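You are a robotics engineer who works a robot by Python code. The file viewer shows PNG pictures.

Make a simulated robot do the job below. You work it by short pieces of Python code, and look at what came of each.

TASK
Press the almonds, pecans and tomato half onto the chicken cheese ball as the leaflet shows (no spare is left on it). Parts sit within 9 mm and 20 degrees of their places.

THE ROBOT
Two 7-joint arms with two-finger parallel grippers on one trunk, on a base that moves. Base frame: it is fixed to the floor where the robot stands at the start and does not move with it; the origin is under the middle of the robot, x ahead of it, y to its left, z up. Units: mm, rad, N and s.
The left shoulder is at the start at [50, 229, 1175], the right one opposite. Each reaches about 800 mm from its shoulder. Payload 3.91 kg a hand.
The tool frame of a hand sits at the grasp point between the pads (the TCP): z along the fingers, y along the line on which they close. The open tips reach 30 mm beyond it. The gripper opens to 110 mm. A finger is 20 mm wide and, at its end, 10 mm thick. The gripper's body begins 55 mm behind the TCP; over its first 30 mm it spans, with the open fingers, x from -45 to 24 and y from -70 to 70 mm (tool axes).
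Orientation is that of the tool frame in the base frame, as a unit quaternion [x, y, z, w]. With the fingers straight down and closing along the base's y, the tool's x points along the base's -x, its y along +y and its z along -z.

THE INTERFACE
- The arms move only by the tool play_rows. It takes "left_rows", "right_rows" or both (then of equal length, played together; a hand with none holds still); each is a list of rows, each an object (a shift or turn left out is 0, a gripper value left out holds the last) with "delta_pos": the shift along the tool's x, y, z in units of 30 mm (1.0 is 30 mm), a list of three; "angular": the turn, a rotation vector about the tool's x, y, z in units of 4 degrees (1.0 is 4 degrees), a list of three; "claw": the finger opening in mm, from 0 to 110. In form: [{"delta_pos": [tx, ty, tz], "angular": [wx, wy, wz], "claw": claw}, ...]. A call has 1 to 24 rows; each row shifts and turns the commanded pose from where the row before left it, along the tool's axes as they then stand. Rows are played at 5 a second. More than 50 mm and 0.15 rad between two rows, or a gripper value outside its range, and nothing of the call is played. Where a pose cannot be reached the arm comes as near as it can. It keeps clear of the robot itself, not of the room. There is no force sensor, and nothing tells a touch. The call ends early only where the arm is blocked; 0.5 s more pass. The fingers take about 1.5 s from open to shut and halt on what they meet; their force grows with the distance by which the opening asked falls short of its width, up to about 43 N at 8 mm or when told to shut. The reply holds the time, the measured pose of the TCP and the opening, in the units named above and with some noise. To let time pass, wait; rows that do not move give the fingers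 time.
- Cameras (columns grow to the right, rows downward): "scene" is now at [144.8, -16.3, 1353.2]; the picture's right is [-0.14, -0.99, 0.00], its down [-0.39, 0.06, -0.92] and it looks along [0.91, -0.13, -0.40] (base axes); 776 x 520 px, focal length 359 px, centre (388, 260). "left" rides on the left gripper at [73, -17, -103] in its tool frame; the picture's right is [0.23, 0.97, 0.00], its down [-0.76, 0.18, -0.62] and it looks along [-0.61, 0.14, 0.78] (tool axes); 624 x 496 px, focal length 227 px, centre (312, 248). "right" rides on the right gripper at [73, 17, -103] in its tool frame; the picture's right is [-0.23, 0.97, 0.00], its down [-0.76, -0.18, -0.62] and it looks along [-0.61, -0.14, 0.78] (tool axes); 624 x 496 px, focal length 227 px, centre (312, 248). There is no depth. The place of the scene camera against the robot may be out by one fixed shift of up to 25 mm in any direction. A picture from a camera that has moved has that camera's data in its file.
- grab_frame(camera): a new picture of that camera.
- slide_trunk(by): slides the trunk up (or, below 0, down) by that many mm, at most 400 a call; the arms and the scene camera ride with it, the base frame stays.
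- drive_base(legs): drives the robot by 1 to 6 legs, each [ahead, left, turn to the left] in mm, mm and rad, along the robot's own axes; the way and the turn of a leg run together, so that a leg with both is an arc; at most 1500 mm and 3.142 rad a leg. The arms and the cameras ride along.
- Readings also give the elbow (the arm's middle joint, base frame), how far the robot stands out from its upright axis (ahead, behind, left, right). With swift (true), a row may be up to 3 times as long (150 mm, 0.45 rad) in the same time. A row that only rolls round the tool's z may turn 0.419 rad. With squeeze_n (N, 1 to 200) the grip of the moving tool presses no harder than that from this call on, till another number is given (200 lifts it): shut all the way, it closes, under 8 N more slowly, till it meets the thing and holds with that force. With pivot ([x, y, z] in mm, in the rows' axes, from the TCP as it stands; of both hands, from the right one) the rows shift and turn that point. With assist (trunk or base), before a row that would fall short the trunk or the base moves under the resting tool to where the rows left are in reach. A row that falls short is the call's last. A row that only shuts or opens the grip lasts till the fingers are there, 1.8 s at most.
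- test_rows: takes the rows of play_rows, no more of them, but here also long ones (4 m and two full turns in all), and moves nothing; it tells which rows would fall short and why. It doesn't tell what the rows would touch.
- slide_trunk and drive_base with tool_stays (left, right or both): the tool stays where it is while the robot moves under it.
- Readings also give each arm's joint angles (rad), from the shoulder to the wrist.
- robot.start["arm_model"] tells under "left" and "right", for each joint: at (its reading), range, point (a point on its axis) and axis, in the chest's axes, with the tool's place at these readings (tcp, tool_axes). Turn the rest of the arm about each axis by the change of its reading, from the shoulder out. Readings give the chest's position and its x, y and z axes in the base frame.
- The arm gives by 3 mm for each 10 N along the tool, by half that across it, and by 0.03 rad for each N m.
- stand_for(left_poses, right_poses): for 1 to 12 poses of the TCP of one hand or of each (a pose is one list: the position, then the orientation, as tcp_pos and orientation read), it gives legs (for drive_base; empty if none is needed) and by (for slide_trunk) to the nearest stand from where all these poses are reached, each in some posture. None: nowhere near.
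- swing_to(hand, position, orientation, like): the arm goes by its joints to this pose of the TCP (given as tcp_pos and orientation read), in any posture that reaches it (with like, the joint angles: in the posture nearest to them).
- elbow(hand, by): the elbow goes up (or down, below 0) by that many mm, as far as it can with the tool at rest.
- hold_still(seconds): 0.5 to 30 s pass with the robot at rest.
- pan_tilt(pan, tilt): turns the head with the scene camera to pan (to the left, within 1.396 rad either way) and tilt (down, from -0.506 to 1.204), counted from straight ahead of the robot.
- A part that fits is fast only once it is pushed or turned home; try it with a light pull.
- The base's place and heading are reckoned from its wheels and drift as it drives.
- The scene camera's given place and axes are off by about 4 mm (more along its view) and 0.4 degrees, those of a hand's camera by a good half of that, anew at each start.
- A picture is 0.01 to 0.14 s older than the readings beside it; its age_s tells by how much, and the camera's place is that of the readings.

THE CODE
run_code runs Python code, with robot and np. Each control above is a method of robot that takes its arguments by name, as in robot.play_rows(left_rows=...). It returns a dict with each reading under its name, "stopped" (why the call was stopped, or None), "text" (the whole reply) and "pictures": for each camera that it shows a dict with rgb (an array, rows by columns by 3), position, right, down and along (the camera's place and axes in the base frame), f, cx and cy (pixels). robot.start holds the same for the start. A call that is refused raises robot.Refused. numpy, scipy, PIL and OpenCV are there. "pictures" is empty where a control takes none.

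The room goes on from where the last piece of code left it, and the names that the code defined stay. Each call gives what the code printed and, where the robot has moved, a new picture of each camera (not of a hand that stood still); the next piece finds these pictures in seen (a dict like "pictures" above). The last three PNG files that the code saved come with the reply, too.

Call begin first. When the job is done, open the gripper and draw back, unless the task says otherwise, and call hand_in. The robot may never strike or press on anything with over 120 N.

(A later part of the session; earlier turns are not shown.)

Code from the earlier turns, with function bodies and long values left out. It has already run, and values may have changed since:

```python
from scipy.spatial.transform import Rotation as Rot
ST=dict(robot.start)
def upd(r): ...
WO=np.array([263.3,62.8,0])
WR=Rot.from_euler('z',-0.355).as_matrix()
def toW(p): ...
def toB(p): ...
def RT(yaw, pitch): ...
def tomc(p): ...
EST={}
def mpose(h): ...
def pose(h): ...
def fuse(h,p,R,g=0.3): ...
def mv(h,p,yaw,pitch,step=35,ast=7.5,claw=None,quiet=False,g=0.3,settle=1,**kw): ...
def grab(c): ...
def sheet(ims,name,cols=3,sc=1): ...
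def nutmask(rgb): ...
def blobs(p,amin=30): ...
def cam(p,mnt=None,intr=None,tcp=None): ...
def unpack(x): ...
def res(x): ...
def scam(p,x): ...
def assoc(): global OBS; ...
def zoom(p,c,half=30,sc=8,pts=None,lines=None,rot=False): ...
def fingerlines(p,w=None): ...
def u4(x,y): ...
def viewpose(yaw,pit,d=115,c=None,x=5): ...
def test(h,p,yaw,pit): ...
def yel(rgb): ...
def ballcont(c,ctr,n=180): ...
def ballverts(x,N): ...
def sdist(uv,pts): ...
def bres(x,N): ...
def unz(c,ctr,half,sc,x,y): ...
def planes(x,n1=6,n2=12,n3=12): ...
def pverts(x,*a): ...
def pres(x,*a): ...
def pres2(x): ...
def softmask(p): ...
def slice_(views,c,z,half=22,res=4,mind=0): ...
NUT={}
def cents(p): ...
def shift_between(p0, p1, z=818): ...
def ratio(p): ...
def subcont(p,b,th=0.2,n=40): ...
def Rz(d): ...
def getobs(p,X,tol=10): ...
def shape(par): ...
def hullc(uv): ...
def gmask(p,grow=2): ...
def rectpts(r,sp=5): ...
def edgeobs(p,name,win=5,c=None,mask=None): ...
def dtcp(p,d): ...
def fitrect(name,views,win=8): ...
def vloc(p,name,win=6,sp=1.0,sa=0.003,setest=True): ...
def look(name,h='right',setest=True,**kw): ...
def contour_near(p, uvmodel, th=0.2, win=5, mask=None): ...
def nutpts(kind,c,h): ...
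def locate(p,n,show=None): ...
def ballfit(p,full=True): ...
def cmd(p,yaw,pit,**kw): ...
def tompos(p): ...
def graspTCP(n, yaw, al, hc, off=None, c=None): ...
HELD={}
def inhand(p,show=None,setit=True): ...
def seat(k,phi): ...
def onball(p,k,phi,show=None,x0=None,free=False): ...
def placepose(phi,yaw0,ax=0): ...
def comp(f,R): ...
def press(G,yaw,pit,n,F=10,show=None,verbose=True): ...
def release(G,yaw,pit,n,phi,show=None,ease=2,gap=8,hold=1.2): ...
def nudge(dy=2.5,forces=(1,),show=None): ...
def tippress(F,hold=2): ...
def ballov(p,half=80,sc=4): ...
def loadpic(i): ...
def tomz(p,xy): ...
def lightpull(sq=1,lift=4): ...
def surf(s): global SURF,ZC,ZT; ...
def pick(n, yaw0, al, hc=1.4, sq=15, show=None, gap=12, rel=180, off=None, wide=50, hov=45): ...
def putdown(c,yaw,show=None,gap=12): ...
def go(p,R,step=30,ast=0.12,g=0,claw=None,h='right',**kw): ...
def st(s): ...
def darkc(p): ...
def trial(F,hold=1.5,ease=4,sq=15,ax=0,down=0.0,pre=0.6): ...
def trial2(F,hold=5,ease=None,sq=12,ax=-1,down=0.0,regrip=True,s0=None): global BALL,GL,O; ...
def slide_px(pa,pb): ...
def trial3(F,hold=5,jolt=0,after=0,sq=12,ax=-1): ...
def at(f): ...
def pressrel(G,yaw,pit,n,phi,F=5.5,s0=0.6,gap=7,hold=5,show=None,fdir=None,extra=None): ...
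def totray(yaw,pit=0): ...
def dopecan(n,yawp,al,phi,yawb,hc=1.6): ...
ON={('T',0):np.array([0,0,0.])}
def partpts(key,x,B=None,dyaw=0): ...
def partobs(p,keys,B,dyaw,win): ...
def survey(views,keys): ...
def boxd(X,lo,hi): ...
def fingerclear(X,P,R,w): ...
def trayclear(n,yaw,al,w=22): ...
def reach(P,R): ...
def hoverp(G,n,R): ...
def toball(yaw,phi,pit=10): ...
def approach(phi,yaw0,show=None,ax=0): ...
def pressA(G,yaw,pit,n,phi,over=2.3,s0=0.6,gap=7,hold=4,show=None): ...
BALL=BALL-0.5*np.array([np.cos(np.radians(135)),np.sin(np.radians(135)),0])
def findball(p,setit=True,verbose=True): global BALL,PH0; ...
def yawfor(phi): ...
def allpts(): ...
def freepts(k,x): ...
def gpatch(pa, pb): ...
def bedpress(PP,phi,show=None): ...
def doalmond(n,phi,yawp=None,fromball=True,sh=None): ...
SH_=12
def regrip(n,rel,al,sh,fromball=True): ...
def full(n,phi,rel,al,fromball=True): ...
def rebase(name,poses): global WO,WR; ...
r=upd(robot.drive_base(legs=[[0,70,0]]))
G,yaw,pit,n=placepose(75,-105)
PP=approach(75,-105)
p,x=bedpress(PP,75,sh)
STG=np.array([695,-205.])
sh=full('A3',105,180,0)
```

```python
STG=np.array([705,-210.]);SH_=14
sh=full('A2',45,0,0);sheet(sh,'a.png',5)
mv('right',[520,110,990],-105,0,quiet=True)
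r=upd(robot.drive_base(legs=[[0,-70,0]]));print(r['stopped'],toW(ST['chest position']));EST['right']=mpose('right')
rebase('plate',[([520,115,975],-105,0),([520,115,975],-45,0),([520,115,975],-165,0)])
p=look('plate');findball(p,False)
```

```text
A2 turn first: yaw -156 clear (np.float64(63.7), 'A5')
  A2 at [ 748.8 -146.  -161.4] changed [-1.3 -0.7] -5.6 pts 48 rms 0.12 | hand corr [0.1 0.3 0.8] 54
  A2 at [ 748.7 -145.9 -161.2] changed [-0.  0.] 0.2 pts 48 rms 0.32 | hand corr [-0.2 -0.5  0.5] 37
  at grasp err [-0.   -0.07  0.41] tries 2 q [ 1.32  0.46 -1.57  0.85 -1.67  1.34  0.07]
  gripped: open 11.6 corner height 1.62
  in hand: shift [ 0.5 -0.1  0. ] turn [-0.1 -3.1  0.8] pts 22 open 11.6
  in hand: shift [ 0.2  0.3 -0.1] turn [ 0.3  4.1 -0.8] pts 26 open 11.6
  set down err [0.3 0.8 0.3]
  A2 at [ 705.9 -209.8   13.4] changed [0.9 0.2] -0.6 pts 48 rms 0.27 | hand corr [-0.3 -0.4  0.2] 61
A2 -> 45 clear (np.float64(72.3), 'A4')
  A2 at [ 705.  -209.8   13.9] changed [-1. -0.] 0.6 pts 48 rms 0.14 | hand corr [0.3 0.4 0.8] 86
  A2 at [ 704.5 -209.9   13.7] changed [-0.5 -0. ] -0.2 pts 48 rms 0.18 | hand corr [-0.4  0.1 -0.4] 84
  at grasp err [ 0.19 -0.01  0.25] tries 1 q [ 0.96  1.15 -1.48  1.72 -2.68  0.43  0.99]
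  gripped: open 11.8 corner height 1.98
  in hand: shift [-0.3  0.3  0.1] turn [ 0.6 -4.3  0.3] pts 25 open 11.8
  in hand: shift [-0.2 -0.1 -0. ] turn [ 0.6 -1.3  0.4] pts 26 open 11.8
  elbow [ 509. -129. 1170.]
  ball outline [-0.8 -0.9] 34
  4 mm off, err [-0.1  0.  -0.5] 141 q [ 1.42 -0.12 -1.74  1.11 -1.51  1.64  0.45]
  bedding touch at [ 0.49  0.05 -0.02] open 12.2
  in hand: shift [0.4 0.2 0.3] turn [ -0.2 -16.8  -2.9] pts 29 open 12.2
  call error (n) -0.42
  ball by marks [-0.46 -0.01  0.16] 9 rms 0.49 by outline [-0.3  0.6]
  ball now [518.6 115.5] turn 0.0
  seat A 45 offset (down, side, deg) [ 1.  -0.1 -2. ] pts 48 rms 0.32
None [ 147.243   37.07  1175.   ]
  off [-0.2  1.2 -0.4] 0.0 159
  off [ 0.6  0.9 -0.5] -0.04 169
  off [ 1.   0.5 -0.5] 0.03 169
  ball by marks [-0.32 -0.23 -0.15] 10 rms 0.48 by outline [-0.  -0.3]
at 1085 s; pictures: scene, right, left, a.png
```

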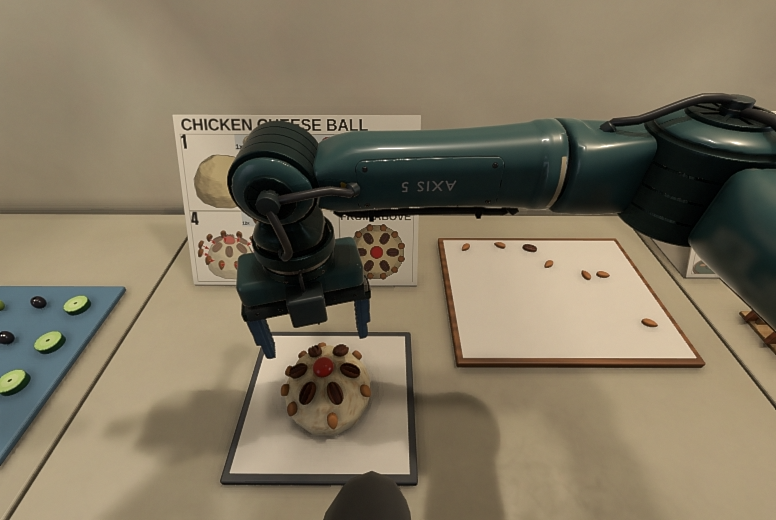

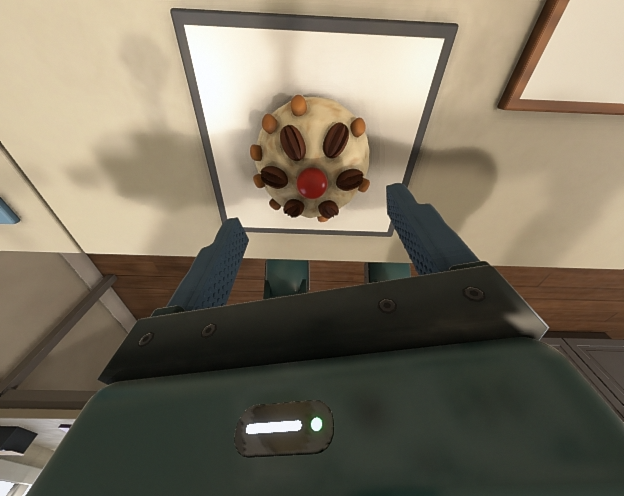

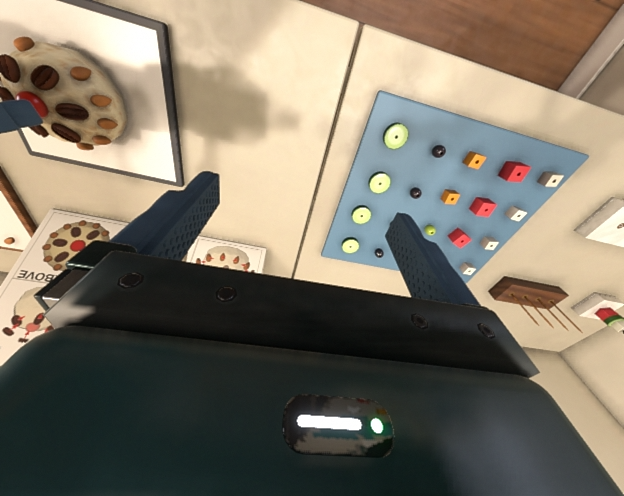

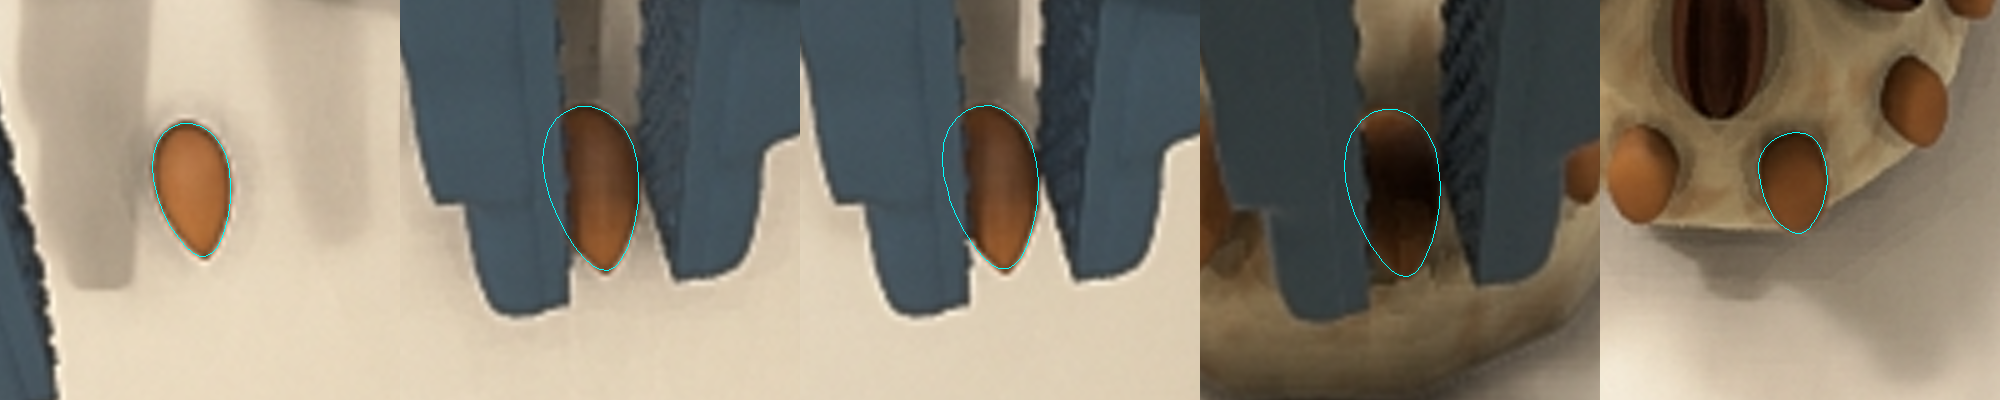

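```python
STG=np.array([702,-275.]);SH_=13
sh=full('A13',165,0,0);sheet(sh,'a.png',5)
sh+=full('A4',345,180,-18);sheet(sh,'a.png',5)
```

```text
A13 turn first: yaw -112 clear (np.float64(79.8), 'A8')
  A13 at [ 641.4 -402.8 -114. ] changed [-0.8 -0.8] -1.7 pts 48 rms 0.13 | hand corr [ 0.6 -0.3 -0.2] 62
  A13 at [ 641.5 -402.7 -114.3] changed [0.1 0. ] -0.3 pts 48 rms 0.26 | hand corr [-0.1  0.   0.1] 54
  at grasp err [-0.3   0.46 -0.09] tries 1 q [ 1.34  1.05 -1.68  1.3  -1.6   1.24 -0.89]
  gripped: open 11.9 corner height 1.41
  in hand: shift [ 0.1 -0.3 -0. ] turn [ 0.2 -0.5  0.7] pts 24 open 11.9
  in hand: shift [-0.3  0.3 -0.1] turn [0.1 3.6 0.1] pts 25 open 11.9
  set down err [0.  0.2 0.5]
  A13 at [ 703.  -275.    14.2] changed [1. 0.] 1.2 pts 48 rms 0.29 | hand corr [-0.  -0.1 -0.3] 64
A13 -> 165 clear (np.float64(53.7), 'A7')
  A13 at [ 701.9 -274.7   13.9] changed [-1.1  0.3] -0.3 pts 48 rms 0.17 | hand corr [ 1.  -0.4 -0.2] 136
  A13 at [ 702.  -274.7   13.7] changed [ 0.1 -0. ] -0.1 pts 48 rms 0.2 | hand corr [0.2 0.1 0.2] 143
  at grasp err [-0.47 -0.22  0.17] tries 1 q [ 0.97  1.15 -1.52  1.75 -2.75  0.44  1.06]
  gripped: open 11.9 corner height 1.76
  in hand: shift [0.1 0.2 0. ] turn [ 0.3 -2.9  0. ] pts 25 open 11.9
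  in hand: shift [-0.1 -0.1 -0. ] turn [ 0.5 -1.3  0.2] pts 27 open 11.9
  elbow [ 506. -154. 1199.]
  ball outline [nan nan] 4
  4 mm off, err [-0.3  0.1  0.3] 143 q [ 1.57 -0.19 -1.92  1.82 -1.89  1.44 -0.81]
  bedding touch at [-0.14  0.2   0.22] open 11.9
  in hand: shift [0.1 0.2 0.1] turn [ 0.4 -4.4  0.4] pts 24 open 11.9
  call error (n) 0.7
  ball by marks [ 0.36 -0.35  0.08] 10 rms 0.45 by outline [nan nan]
  ball now [518.5 115.3] turn 0.1
  seat A 165 offset (down, side, deg) [ 0.5 -0.1 -2. ] pts 48 rms 0.25
A4 turn first: yaw -48 clear (np.float64(17.3), 'P5')
  A4 at [ 782.8 -281.   129. ] changed [-0.2 -0.1] -3.0 pts 48 rms 0.15 | hand corr [-0.9 -0.4  0.1] 73
  A4 at [ 782.8 -280.8  128.7] changed [0.  0.3] -0.3 pts 48 rms 0.18 | hand corr [ 0.7 -0.   0.9] 55
  at grasp err [-0.14 -0.05 -0.05] tries 1 q [ 1.42  0.5  -1.83  0.87 -1.78  1.16 -1.75]
  gripped: open 11.6 corner height 1.15
  in hand: shift [-0.   0.2  0.1] turn [0.8 2.  0.2] pts 30 open 11.6
  in hand: shift [-0.3 -0.1 -0.1] turn [-1.5 -1.   0.2] pts 34 open 11.6
  set down err [-0.5 -0.6  0.9]
  A4 at [ 701.7 -275.5   12.6] changed [-0.3 -0.5] -0.4 pts 48 rms 0.17 | hand corr [-0.4  0.6 -1.7] 84
A4 -> 345 clear (np.float64(54.0), 'A7')
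  A4 at [ 702.9 -274.9   14.2] changed [1.2 0.6] 1.6 pts 48 rms 0.15 | hand corr [ 0.4 -0.3  0.8] 136
  A4 at [ 702.8 -275.    14.3] changed [-0.1 -0. ] 0.1 pts 48 rms 0.19 | hand corr [ 0.8 -0.1  1. ] 142
  at grasp err [-0.19 -0.26  0.26] tries 1 q [ 1.02  1.16 -1.56  1.75 -2.74  0.43  1.07]
  gripped: open 11.9 corner height 1.91
  in hand: shift [0.5 0.2 0. ] turn [-0.  -0.  -0.2] pts 26 open 11.9
  in hand: shift [-0.1 -0.1 -0. ] turn [0.4 1.2 0.3] pts 26 open 11.9
  elbow [ 508. -195. 1155.]
  ball outline [-1.3 -0.1] 28
  4 mm off, err [-0.3  0.5  0.5] 144 q [ 1.37  0.02 -1.62  1.14 -1.44  1.5   1.36]
  bedding touch at [ 0.6  -0.53  0.5 ] open 11.9
  in hand: shift [1.2 0.4 0.2] turn [-0.5 -4.3 -1. ] pts 25 open 11.9
  call error (n) 0.53
  ball by marks [-0.42  0.28 -0.15] 9 rms 0.49 by outline [-0.2 -0.2]
  ball now [518.5 115.4] turn -0.1
  seat A 345 offset (down, side, deg) [ 1.3 -0.2 -0.1] pts 48 rms 0.38
at 1206 s; pictures: scene, right, a.png
```

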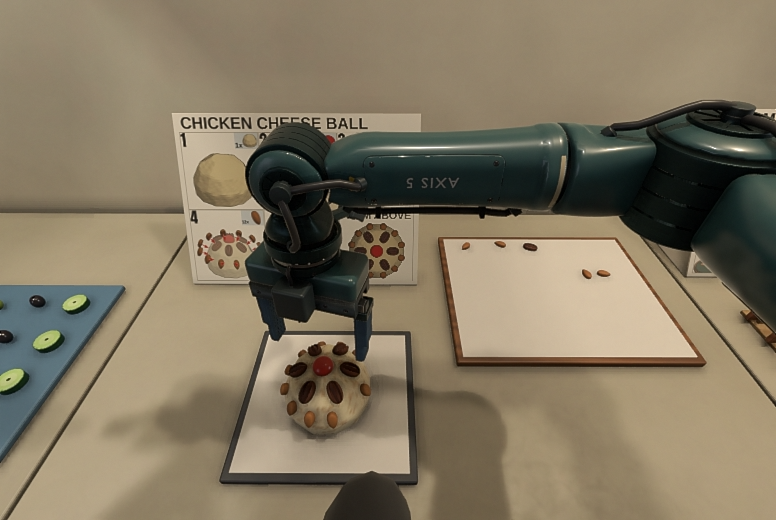

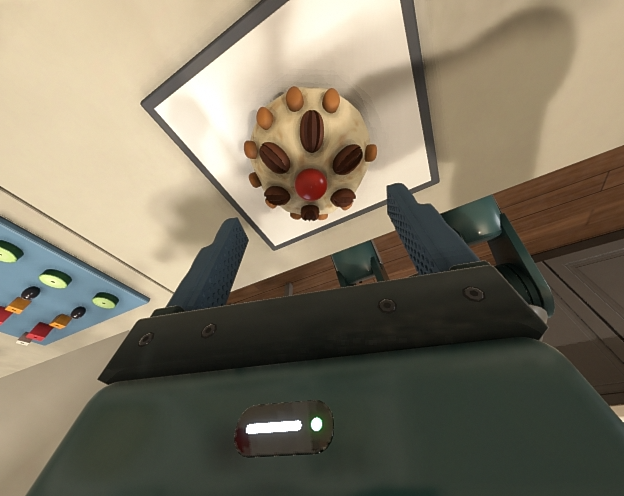

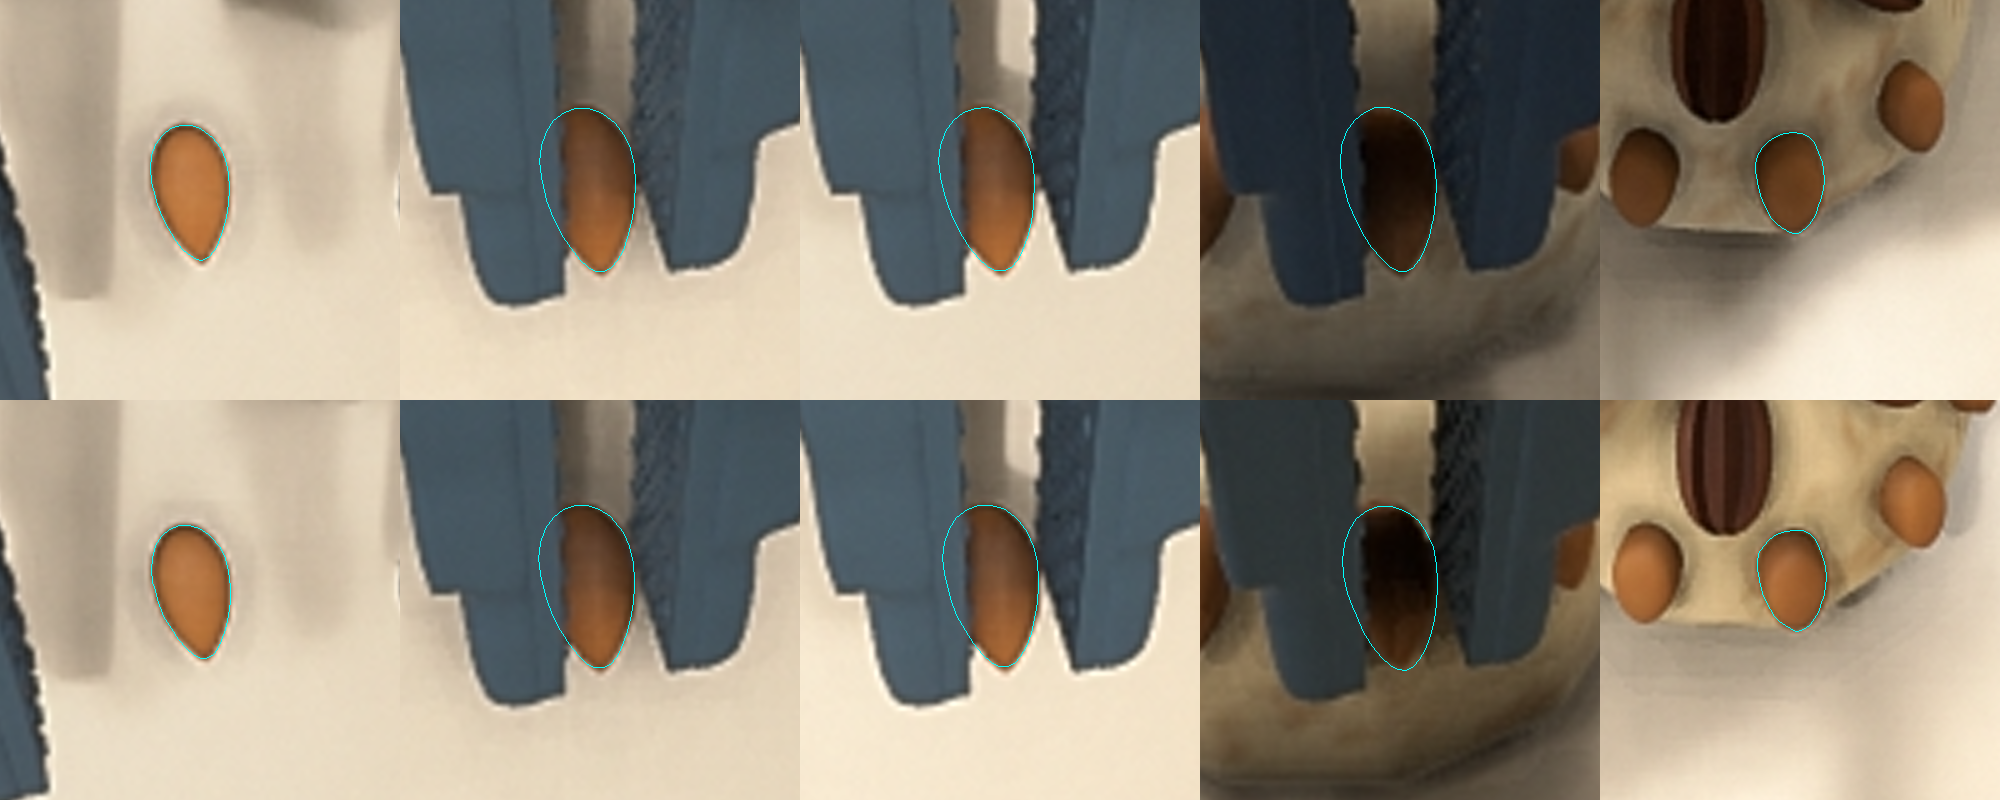

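```python
totray(-97);mv('right',[720,-340,920],-97,20,quiet=True)
G=graspTCP('A8',-97,-20,1.2);print(reach(G,RT(-97,20)),test('right',G,-97,20)[:150],'|',test('right',[*STG,846],SH_,20)[:150],trayclear('A8',-97,-20))
ok=all('every row is in reach' in t for t in (test('right',G,-97,20),test('right',[*STG,846],SH_,20)))
if ok:
    sh=full('A8',225,0,-20,False);sheet(sh,'a.png',5)
```

```text
595.798208940832 every row is in reach | every row is in reach (np.float64(16.1), 'A7')
A8 turn first: yaw -97 clear (np.float64(16.0), 'A7')
  A8 at [ 754.1 -374.7 -102.6] changed [-0.9 -1.1] -5.3 pts 48 rms 0.26 | hand corr [ 0.1  0.1 -0.5] 62
  A8 at [ 753.8 -374.1 -103.3] changed [-0.3  0.5] -0.7 pts 48 rms 0.24 | hand corr [ 0.5 -1.   0.1] 58
  at grasp err [ 0.28  0.85 -0.15] tries 4 q [ 1.36  0.42 -1.77  0.49 -1.75  1.39 -1.19]
  gripped: open 11.9 corner height 1.13
  in hand: shift [ 0.2 -0.3  0. ] turn [0.3 1.6 0.3] pts 27 open 11.9
  in hand: shift [ 0.2  0.2 -0.2] turn [ 1.3  3.3 -0.2] pts 31 open 11.9
  set down err [-0.  -0.7  0.2]
  A8 at [ 701.6 -276.    13.3] changed [-0.4 -1. ] 0.3 pts 48 rms 0.36 | hand corr [ 0.2 -0.1 -0.3] 83
A8 -> 225 clear (np.float64(53.7), 'A7')
  A8 at [ 701.2 -275.6   14.1] changed [-0.4  0.3] 0.8 pts 48 rms 0.16 | hand corr [ 1.  -0.6  1.2] 135
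  A8 at [ 701.3 -275.9   14.3] changed [ 0.1 -0.2] 0.1 pts 48 rms 0.17 | hand corr [ 0.  -0.2 -0.4] 143
  at grasp err [-0.01  0.21 -0.32] tries 2 q [ 1.03  1.16 -1.59  1.75 -2.78  0.43  1.11]
  gripped: open 11.7 corner height 1.44
  in hand: shift [0.1 0.2 0. ] turn [ 0.1 -3.2  0.4] pts 24 open 11.7
  in hand: shift [-0.1 -0.1 -0. ] turn [ 0.7 -4.7  1.4] pts 27 open 11.7
  elbow [ 505. -229. 1192.]
  ball outline [1.3 0.5] 28
  4 mm off, err [0.2 0.9 0.8] 141 q [ 1.5   0.27 -1.9   2.12 -2.11  1.18 -1.94]
  bedding touch at [0.73 0.39 0.58] open 12.1
  in hand: shift [ 0.2 -0.1  0.1] turn [  0.  -16.   -0.6] pts 31 open 12.1
  call error (n) -0.07
  ball by marks [0.55 0.19 0.02] 10 rms 0.49 by outline [ 0.1 -0. ]
  ball now [518.7 115.3] turn -0.0
  seat A 225 offset (down, side, deg) [ 0.3 -0.9  0. ] pts 48 rms 0.24
at 1274 s; pictures: scene, right, a.png
```

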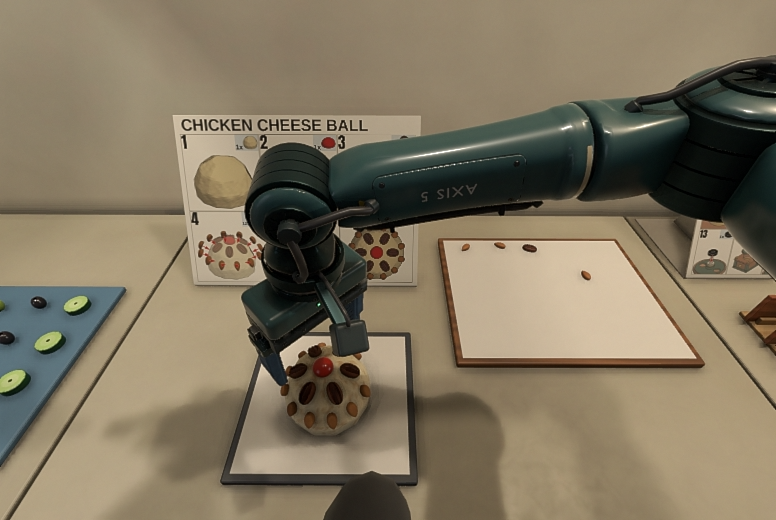

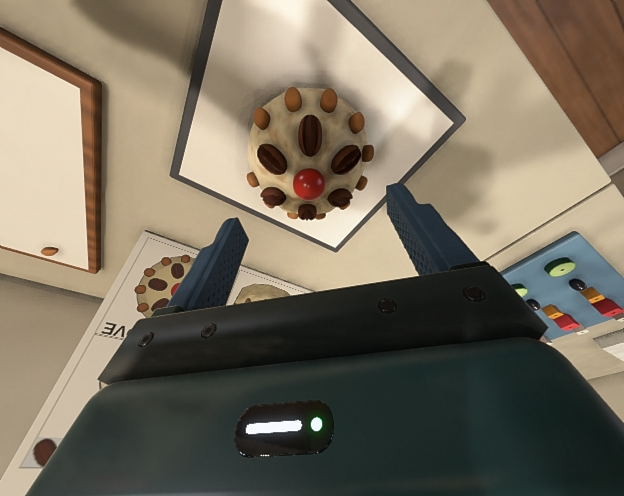

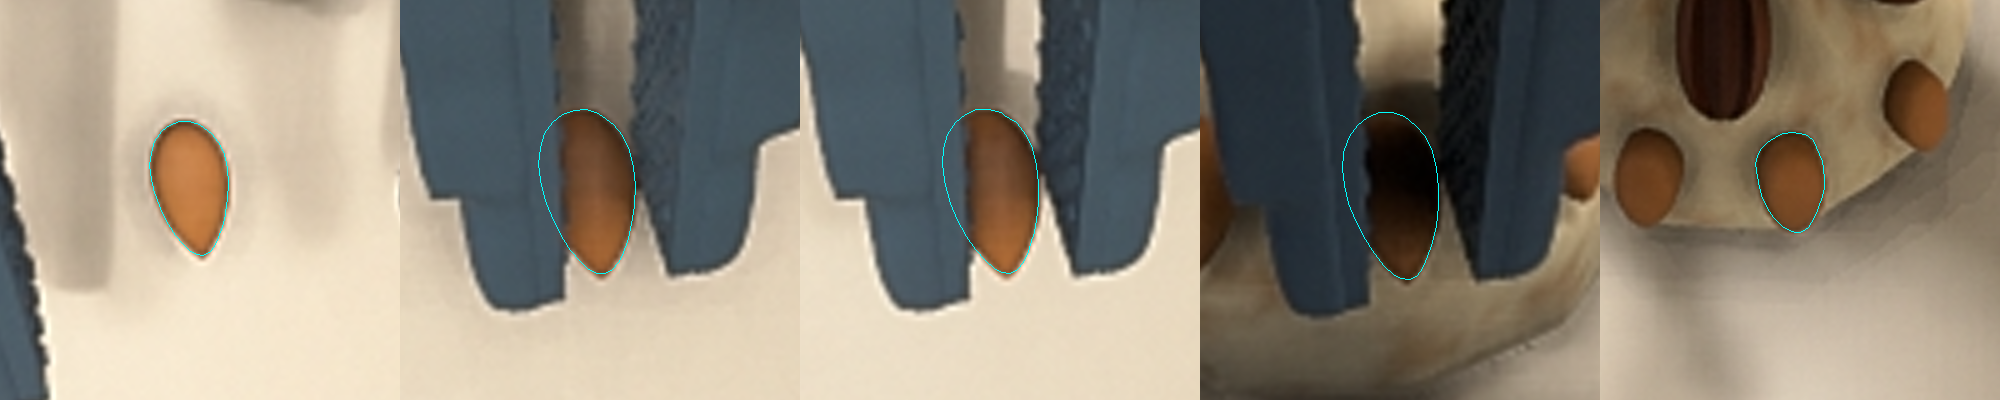

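```python
NUT['A7']['h']=12.6
sh=doalmond('A7',285);sheet(sh,'a.png',5)
```

```text
A7 -> 285 clear (np.float64(83.8), 'P5')
  A7 at [ 753.5 -340.9   13.1] changed [0.5 0.5] 0.5 pts 48 rms 0.15 | hand corr [0.6 0.1 0.7] 122
  A7 at [ 753.7 -341.    13. ] changed [ 0.2 -0.1] -0.1 pts 48 rms 0.19 | hand corr [ 0.2 -0.3 -0.8] 120
  at grasp err [-0.03 -0.07 -0.44] tries 1 q [ 1.18  1.1  -1.7   1.45 -2.27  0.24  0.66]
  gripped: open 11.7 corner height 1.31
  in hand: shift [-0.   0.1  0. ] turn [ 0.1 -3.7  0.6] pts 23 open 11.7
  in hand: shift [-0.1 -0.   0. ] turn [ 0.3 -2.9  1. ] pts 26 open 11.7
  elbow [ 504. -246. 1186.]
  ball outline [-0.5  1.3] 23
  4 mm off, err [-0.3 -0.3 -0.3] 134 q [ 1.46  0.41 -1.79  1.8  -1.59  1.06  2.68]
  bedding touch at [-0.53  0.04  0.16] open 12.0
  in hand: shift [0.4 0.4 0.2] turn [ -0.4 -17.   -4. ] pts 26 open 12.0
  call error (n) 0.76
  ball by marks [-0.31  1.56  0.19] 10 rms 0.46 by outline [-0.1  0.8]
  ball now [518.6 116.3] turn 0.2
  seat A 285 offset (down, side, deg) [ 1.1 -0.2 -0.5] pts 48 rms 0.25
at 1312 s; pictures: scene, right, a.png
```

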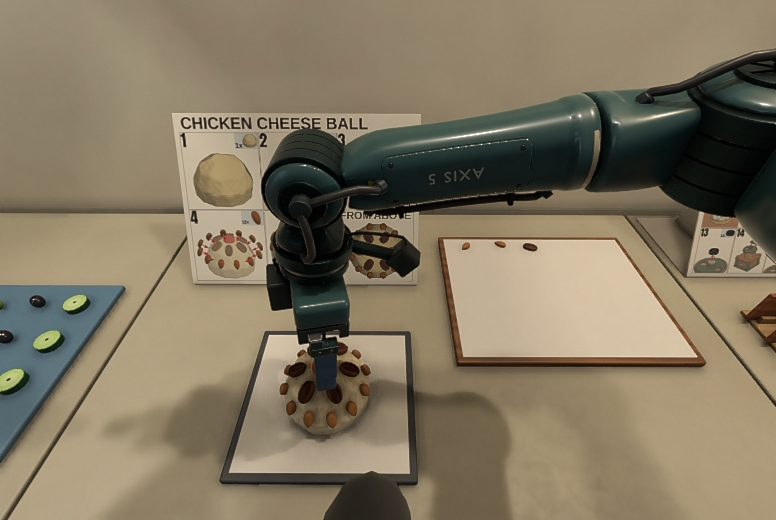

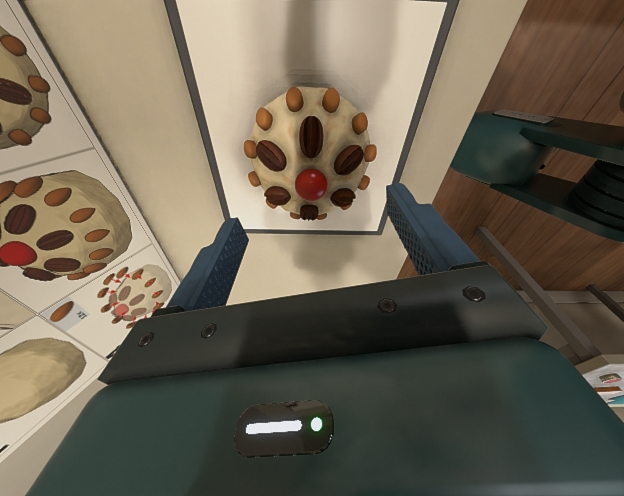

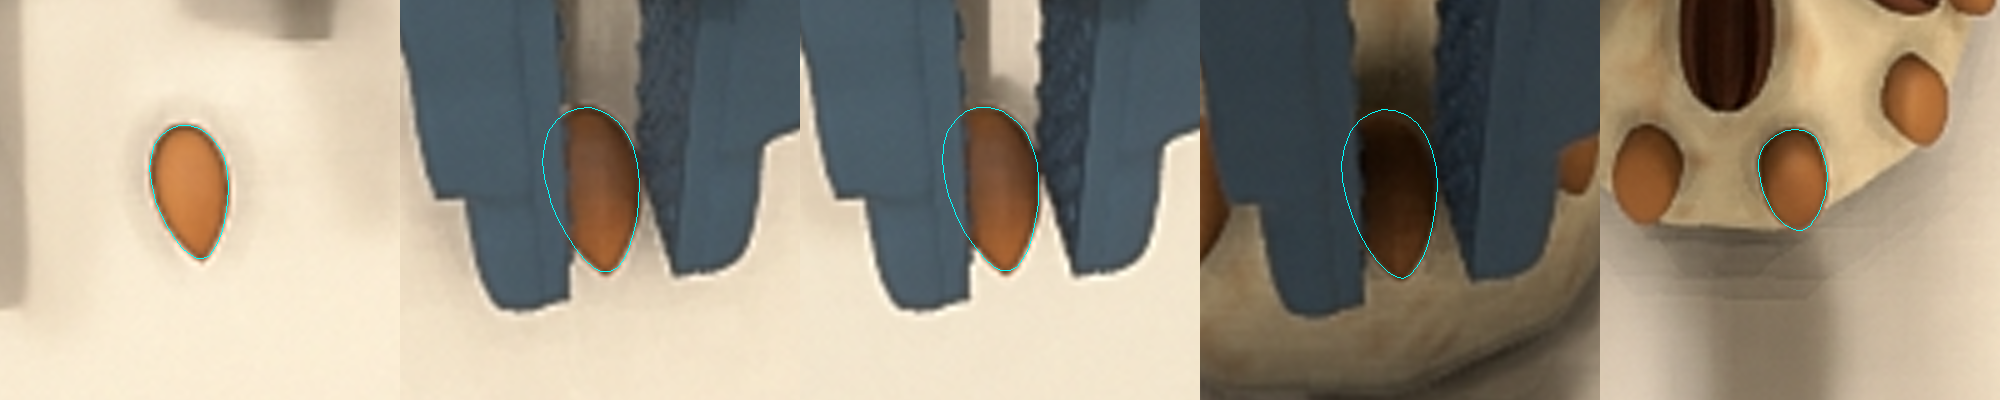

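```python
views=[]
for yaw in (-240,-150,-60,30):
    mv('right',viewpose(yaw,0,118,c=BALL+[0,0,20]),yaw,0,claw=100,quiet=True)
    p=look('plate'); views.append(p)
    findball(p,setit=False)
survey(views,list(ON))
sheet(views,'final.png',cols=2)
```

```text
ball by marks [ 0.07 -0.26 -0.13] 10 rms 0.4 by outline [ 0.2 -0.7]
  ball by marks [-0.18 -0.57 -0.18] 10 rms 0.51 by outline [-0.  -0.6]
  ball by marks [ 0.28 -0.55 -0.09] 10 rms 0.47 by outline [0.3 0.3]
  ball by marks [ 0.38 -0.15 -0.11] 10 rms 0.45 by outline [ 0.2 -0.3]
('T', 0) [ 0.1 -0.   0. ] 4 0.43
('P', 330) [ 4.4  0.2 -0.2] 4 0.69
('P', 270) [ 0.3  1.1 -0.7] 4 0.7
('P', 30) [ 0.3 -0.9  1.6] 4 0.51
('P', 90) [-0.2 -1.   0.6] 4 0.54
('P', 150) [ 0.2  0.1 -0.6] 4 0.52
('P', 210) [0.8 0.2 0.5] 4 0.59
('A', 315) [ 2.7  0.  -0.6] 1 0.25
('A', 135) [ 0.6 -0.   1. ] 1 0.29
('A', 195) [ 1.5 -0.2 -1.6] 1 0.28
('A', 15) [ 0.9 -1.3  3.2] 1 0.43
('A', 255) [ 3.1 -0.3  0.1] 1 0.28
('A', 75) [ 1.1 -0.6  0.1] 1 0.26
('A', 105) [ 0.9 -1.3 -1.4] 1 0.31
('A', 45) [ 0.7 -0.5 -1.8] 1 0.31
('A', 165) [ 0.3 -0.1 -0.2] 1 0.27
('A', 345) [ 2.1 -1.2  1.7] 1 0.27
('A', 225) [ 1.1 -0.4 -0.2] 1 0.28
('A', 285) [ 2.5 -0.4 -1.9] 1 0.29
at 1321 s; pictures: scene, right, final.png
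```

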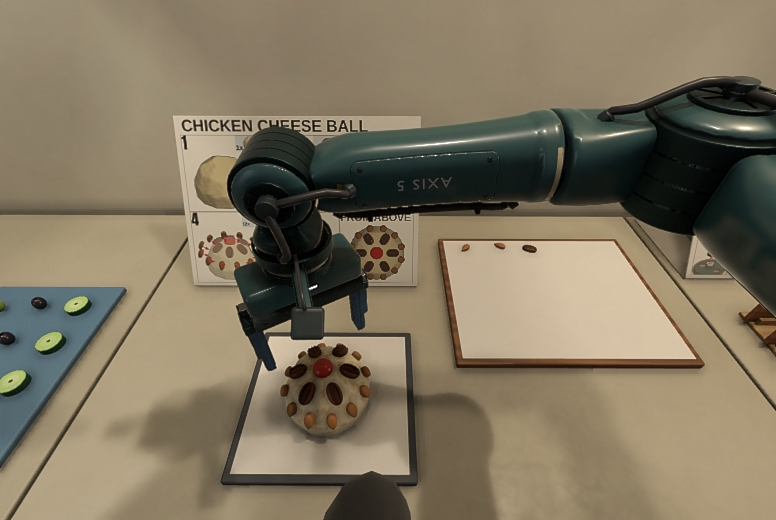

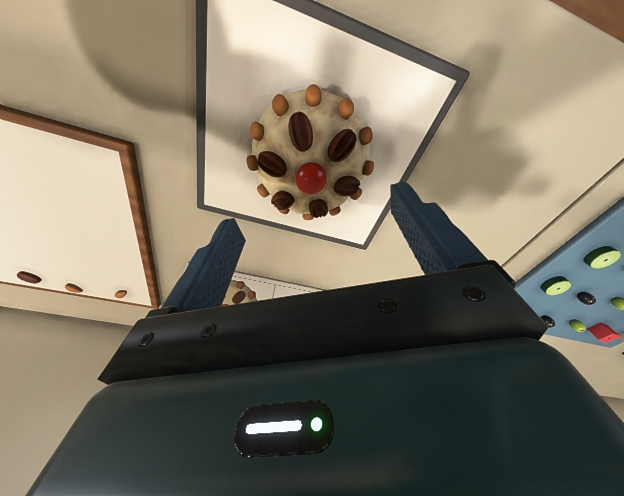

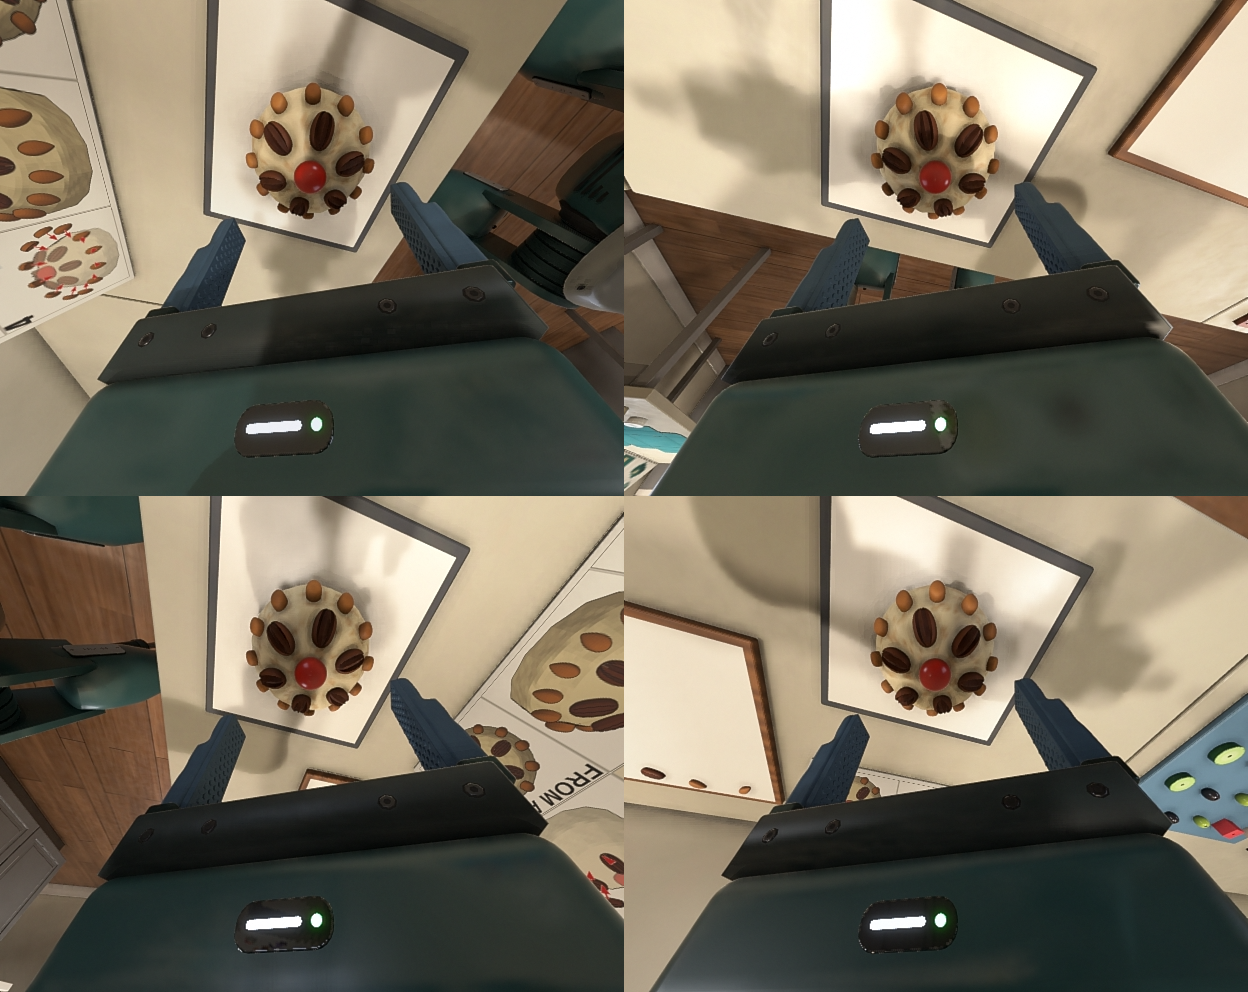

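```python
mv('right',[520,80,1020],-10,0,claw=110)
mv('right',[500,-330,1080],-60,0,claw=110)
a=grab('scene')
robot.hold_still(seconds=30)
b=grab('scene')
from PIL import Image
def crop(p,box,s): 
    im=Image.fromarray(p['rgb']).crop(box); return np.array(im.resize((im.width*s,im.height*s),Image.LANCZOS))
Image.fromarray(np.hstack([crop(a,(255,320,395,460),5),crop(b,(255,320,395,460),5)])).save('end_ball.png')
Image.fromarray(crop(b,(165,105,430,295),5)).save('end_leaflet.png')
```

```text
right at [ 520.6   80.2 1020.6] err [0.6 0.2 0.6] ang 0.42 open 109.6 q [ 1.69  0.16 -1.59  1.74 -1.46  1.56 -1.38] cz 1176.3
right at [ 500.1 -329.6 1078.9] err [ 0.1  0.4 -1.1] ang 0.26 open 109.6 q [ 1.82  1.43 -1.51  2.07 -1.39  1.81 -1.43] cz 1175.1
at 1356 s; pictures: scene, right, end_ball.png, end_leaflet.png
```

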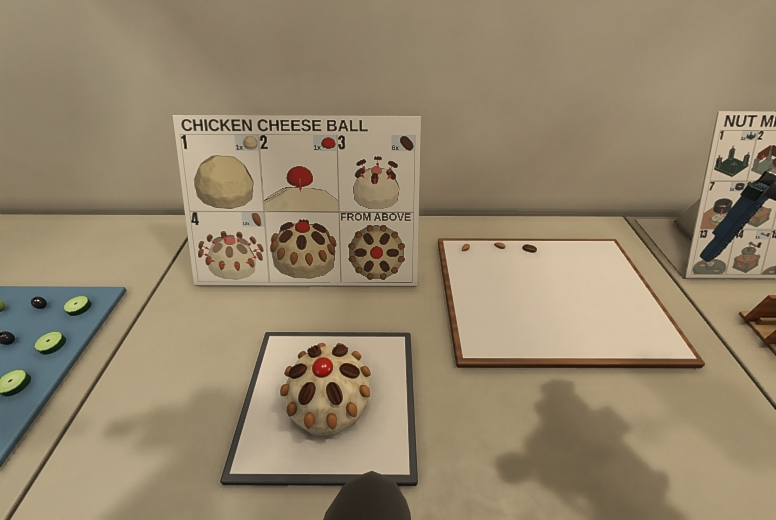

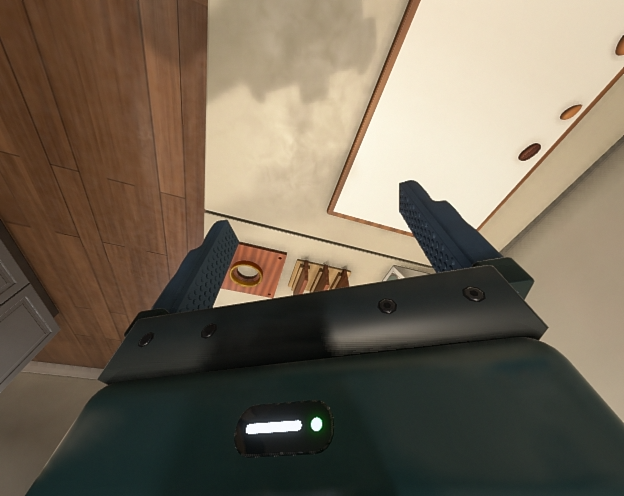

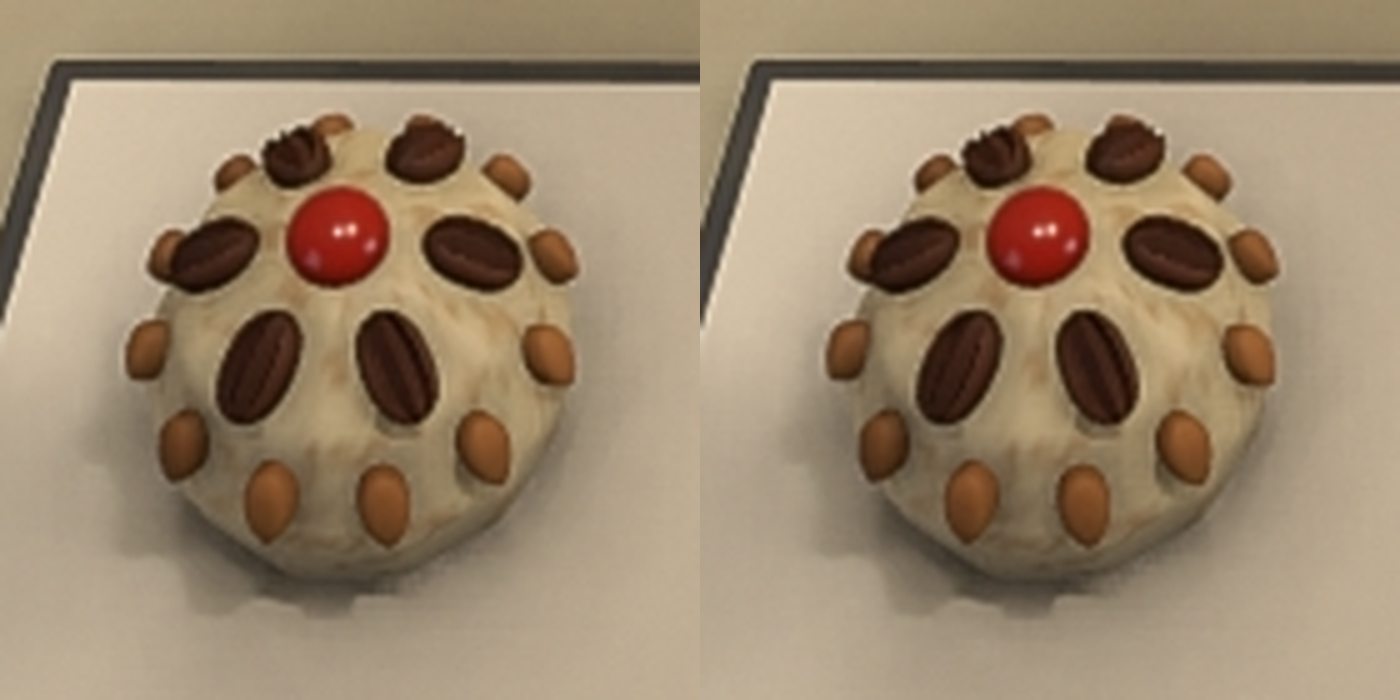

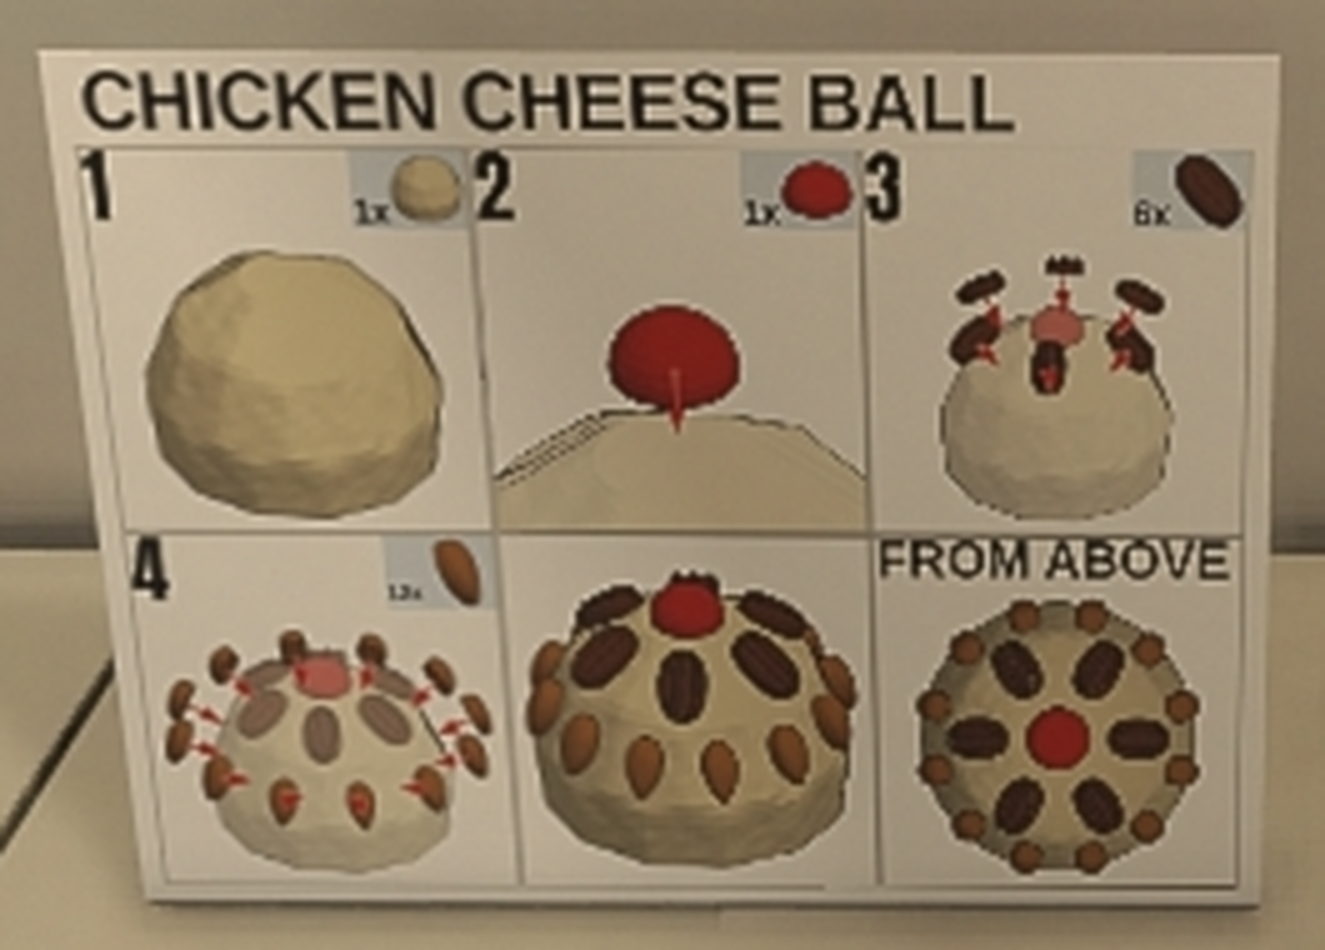

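Request:
hand_in()

```text
Handed in.
```

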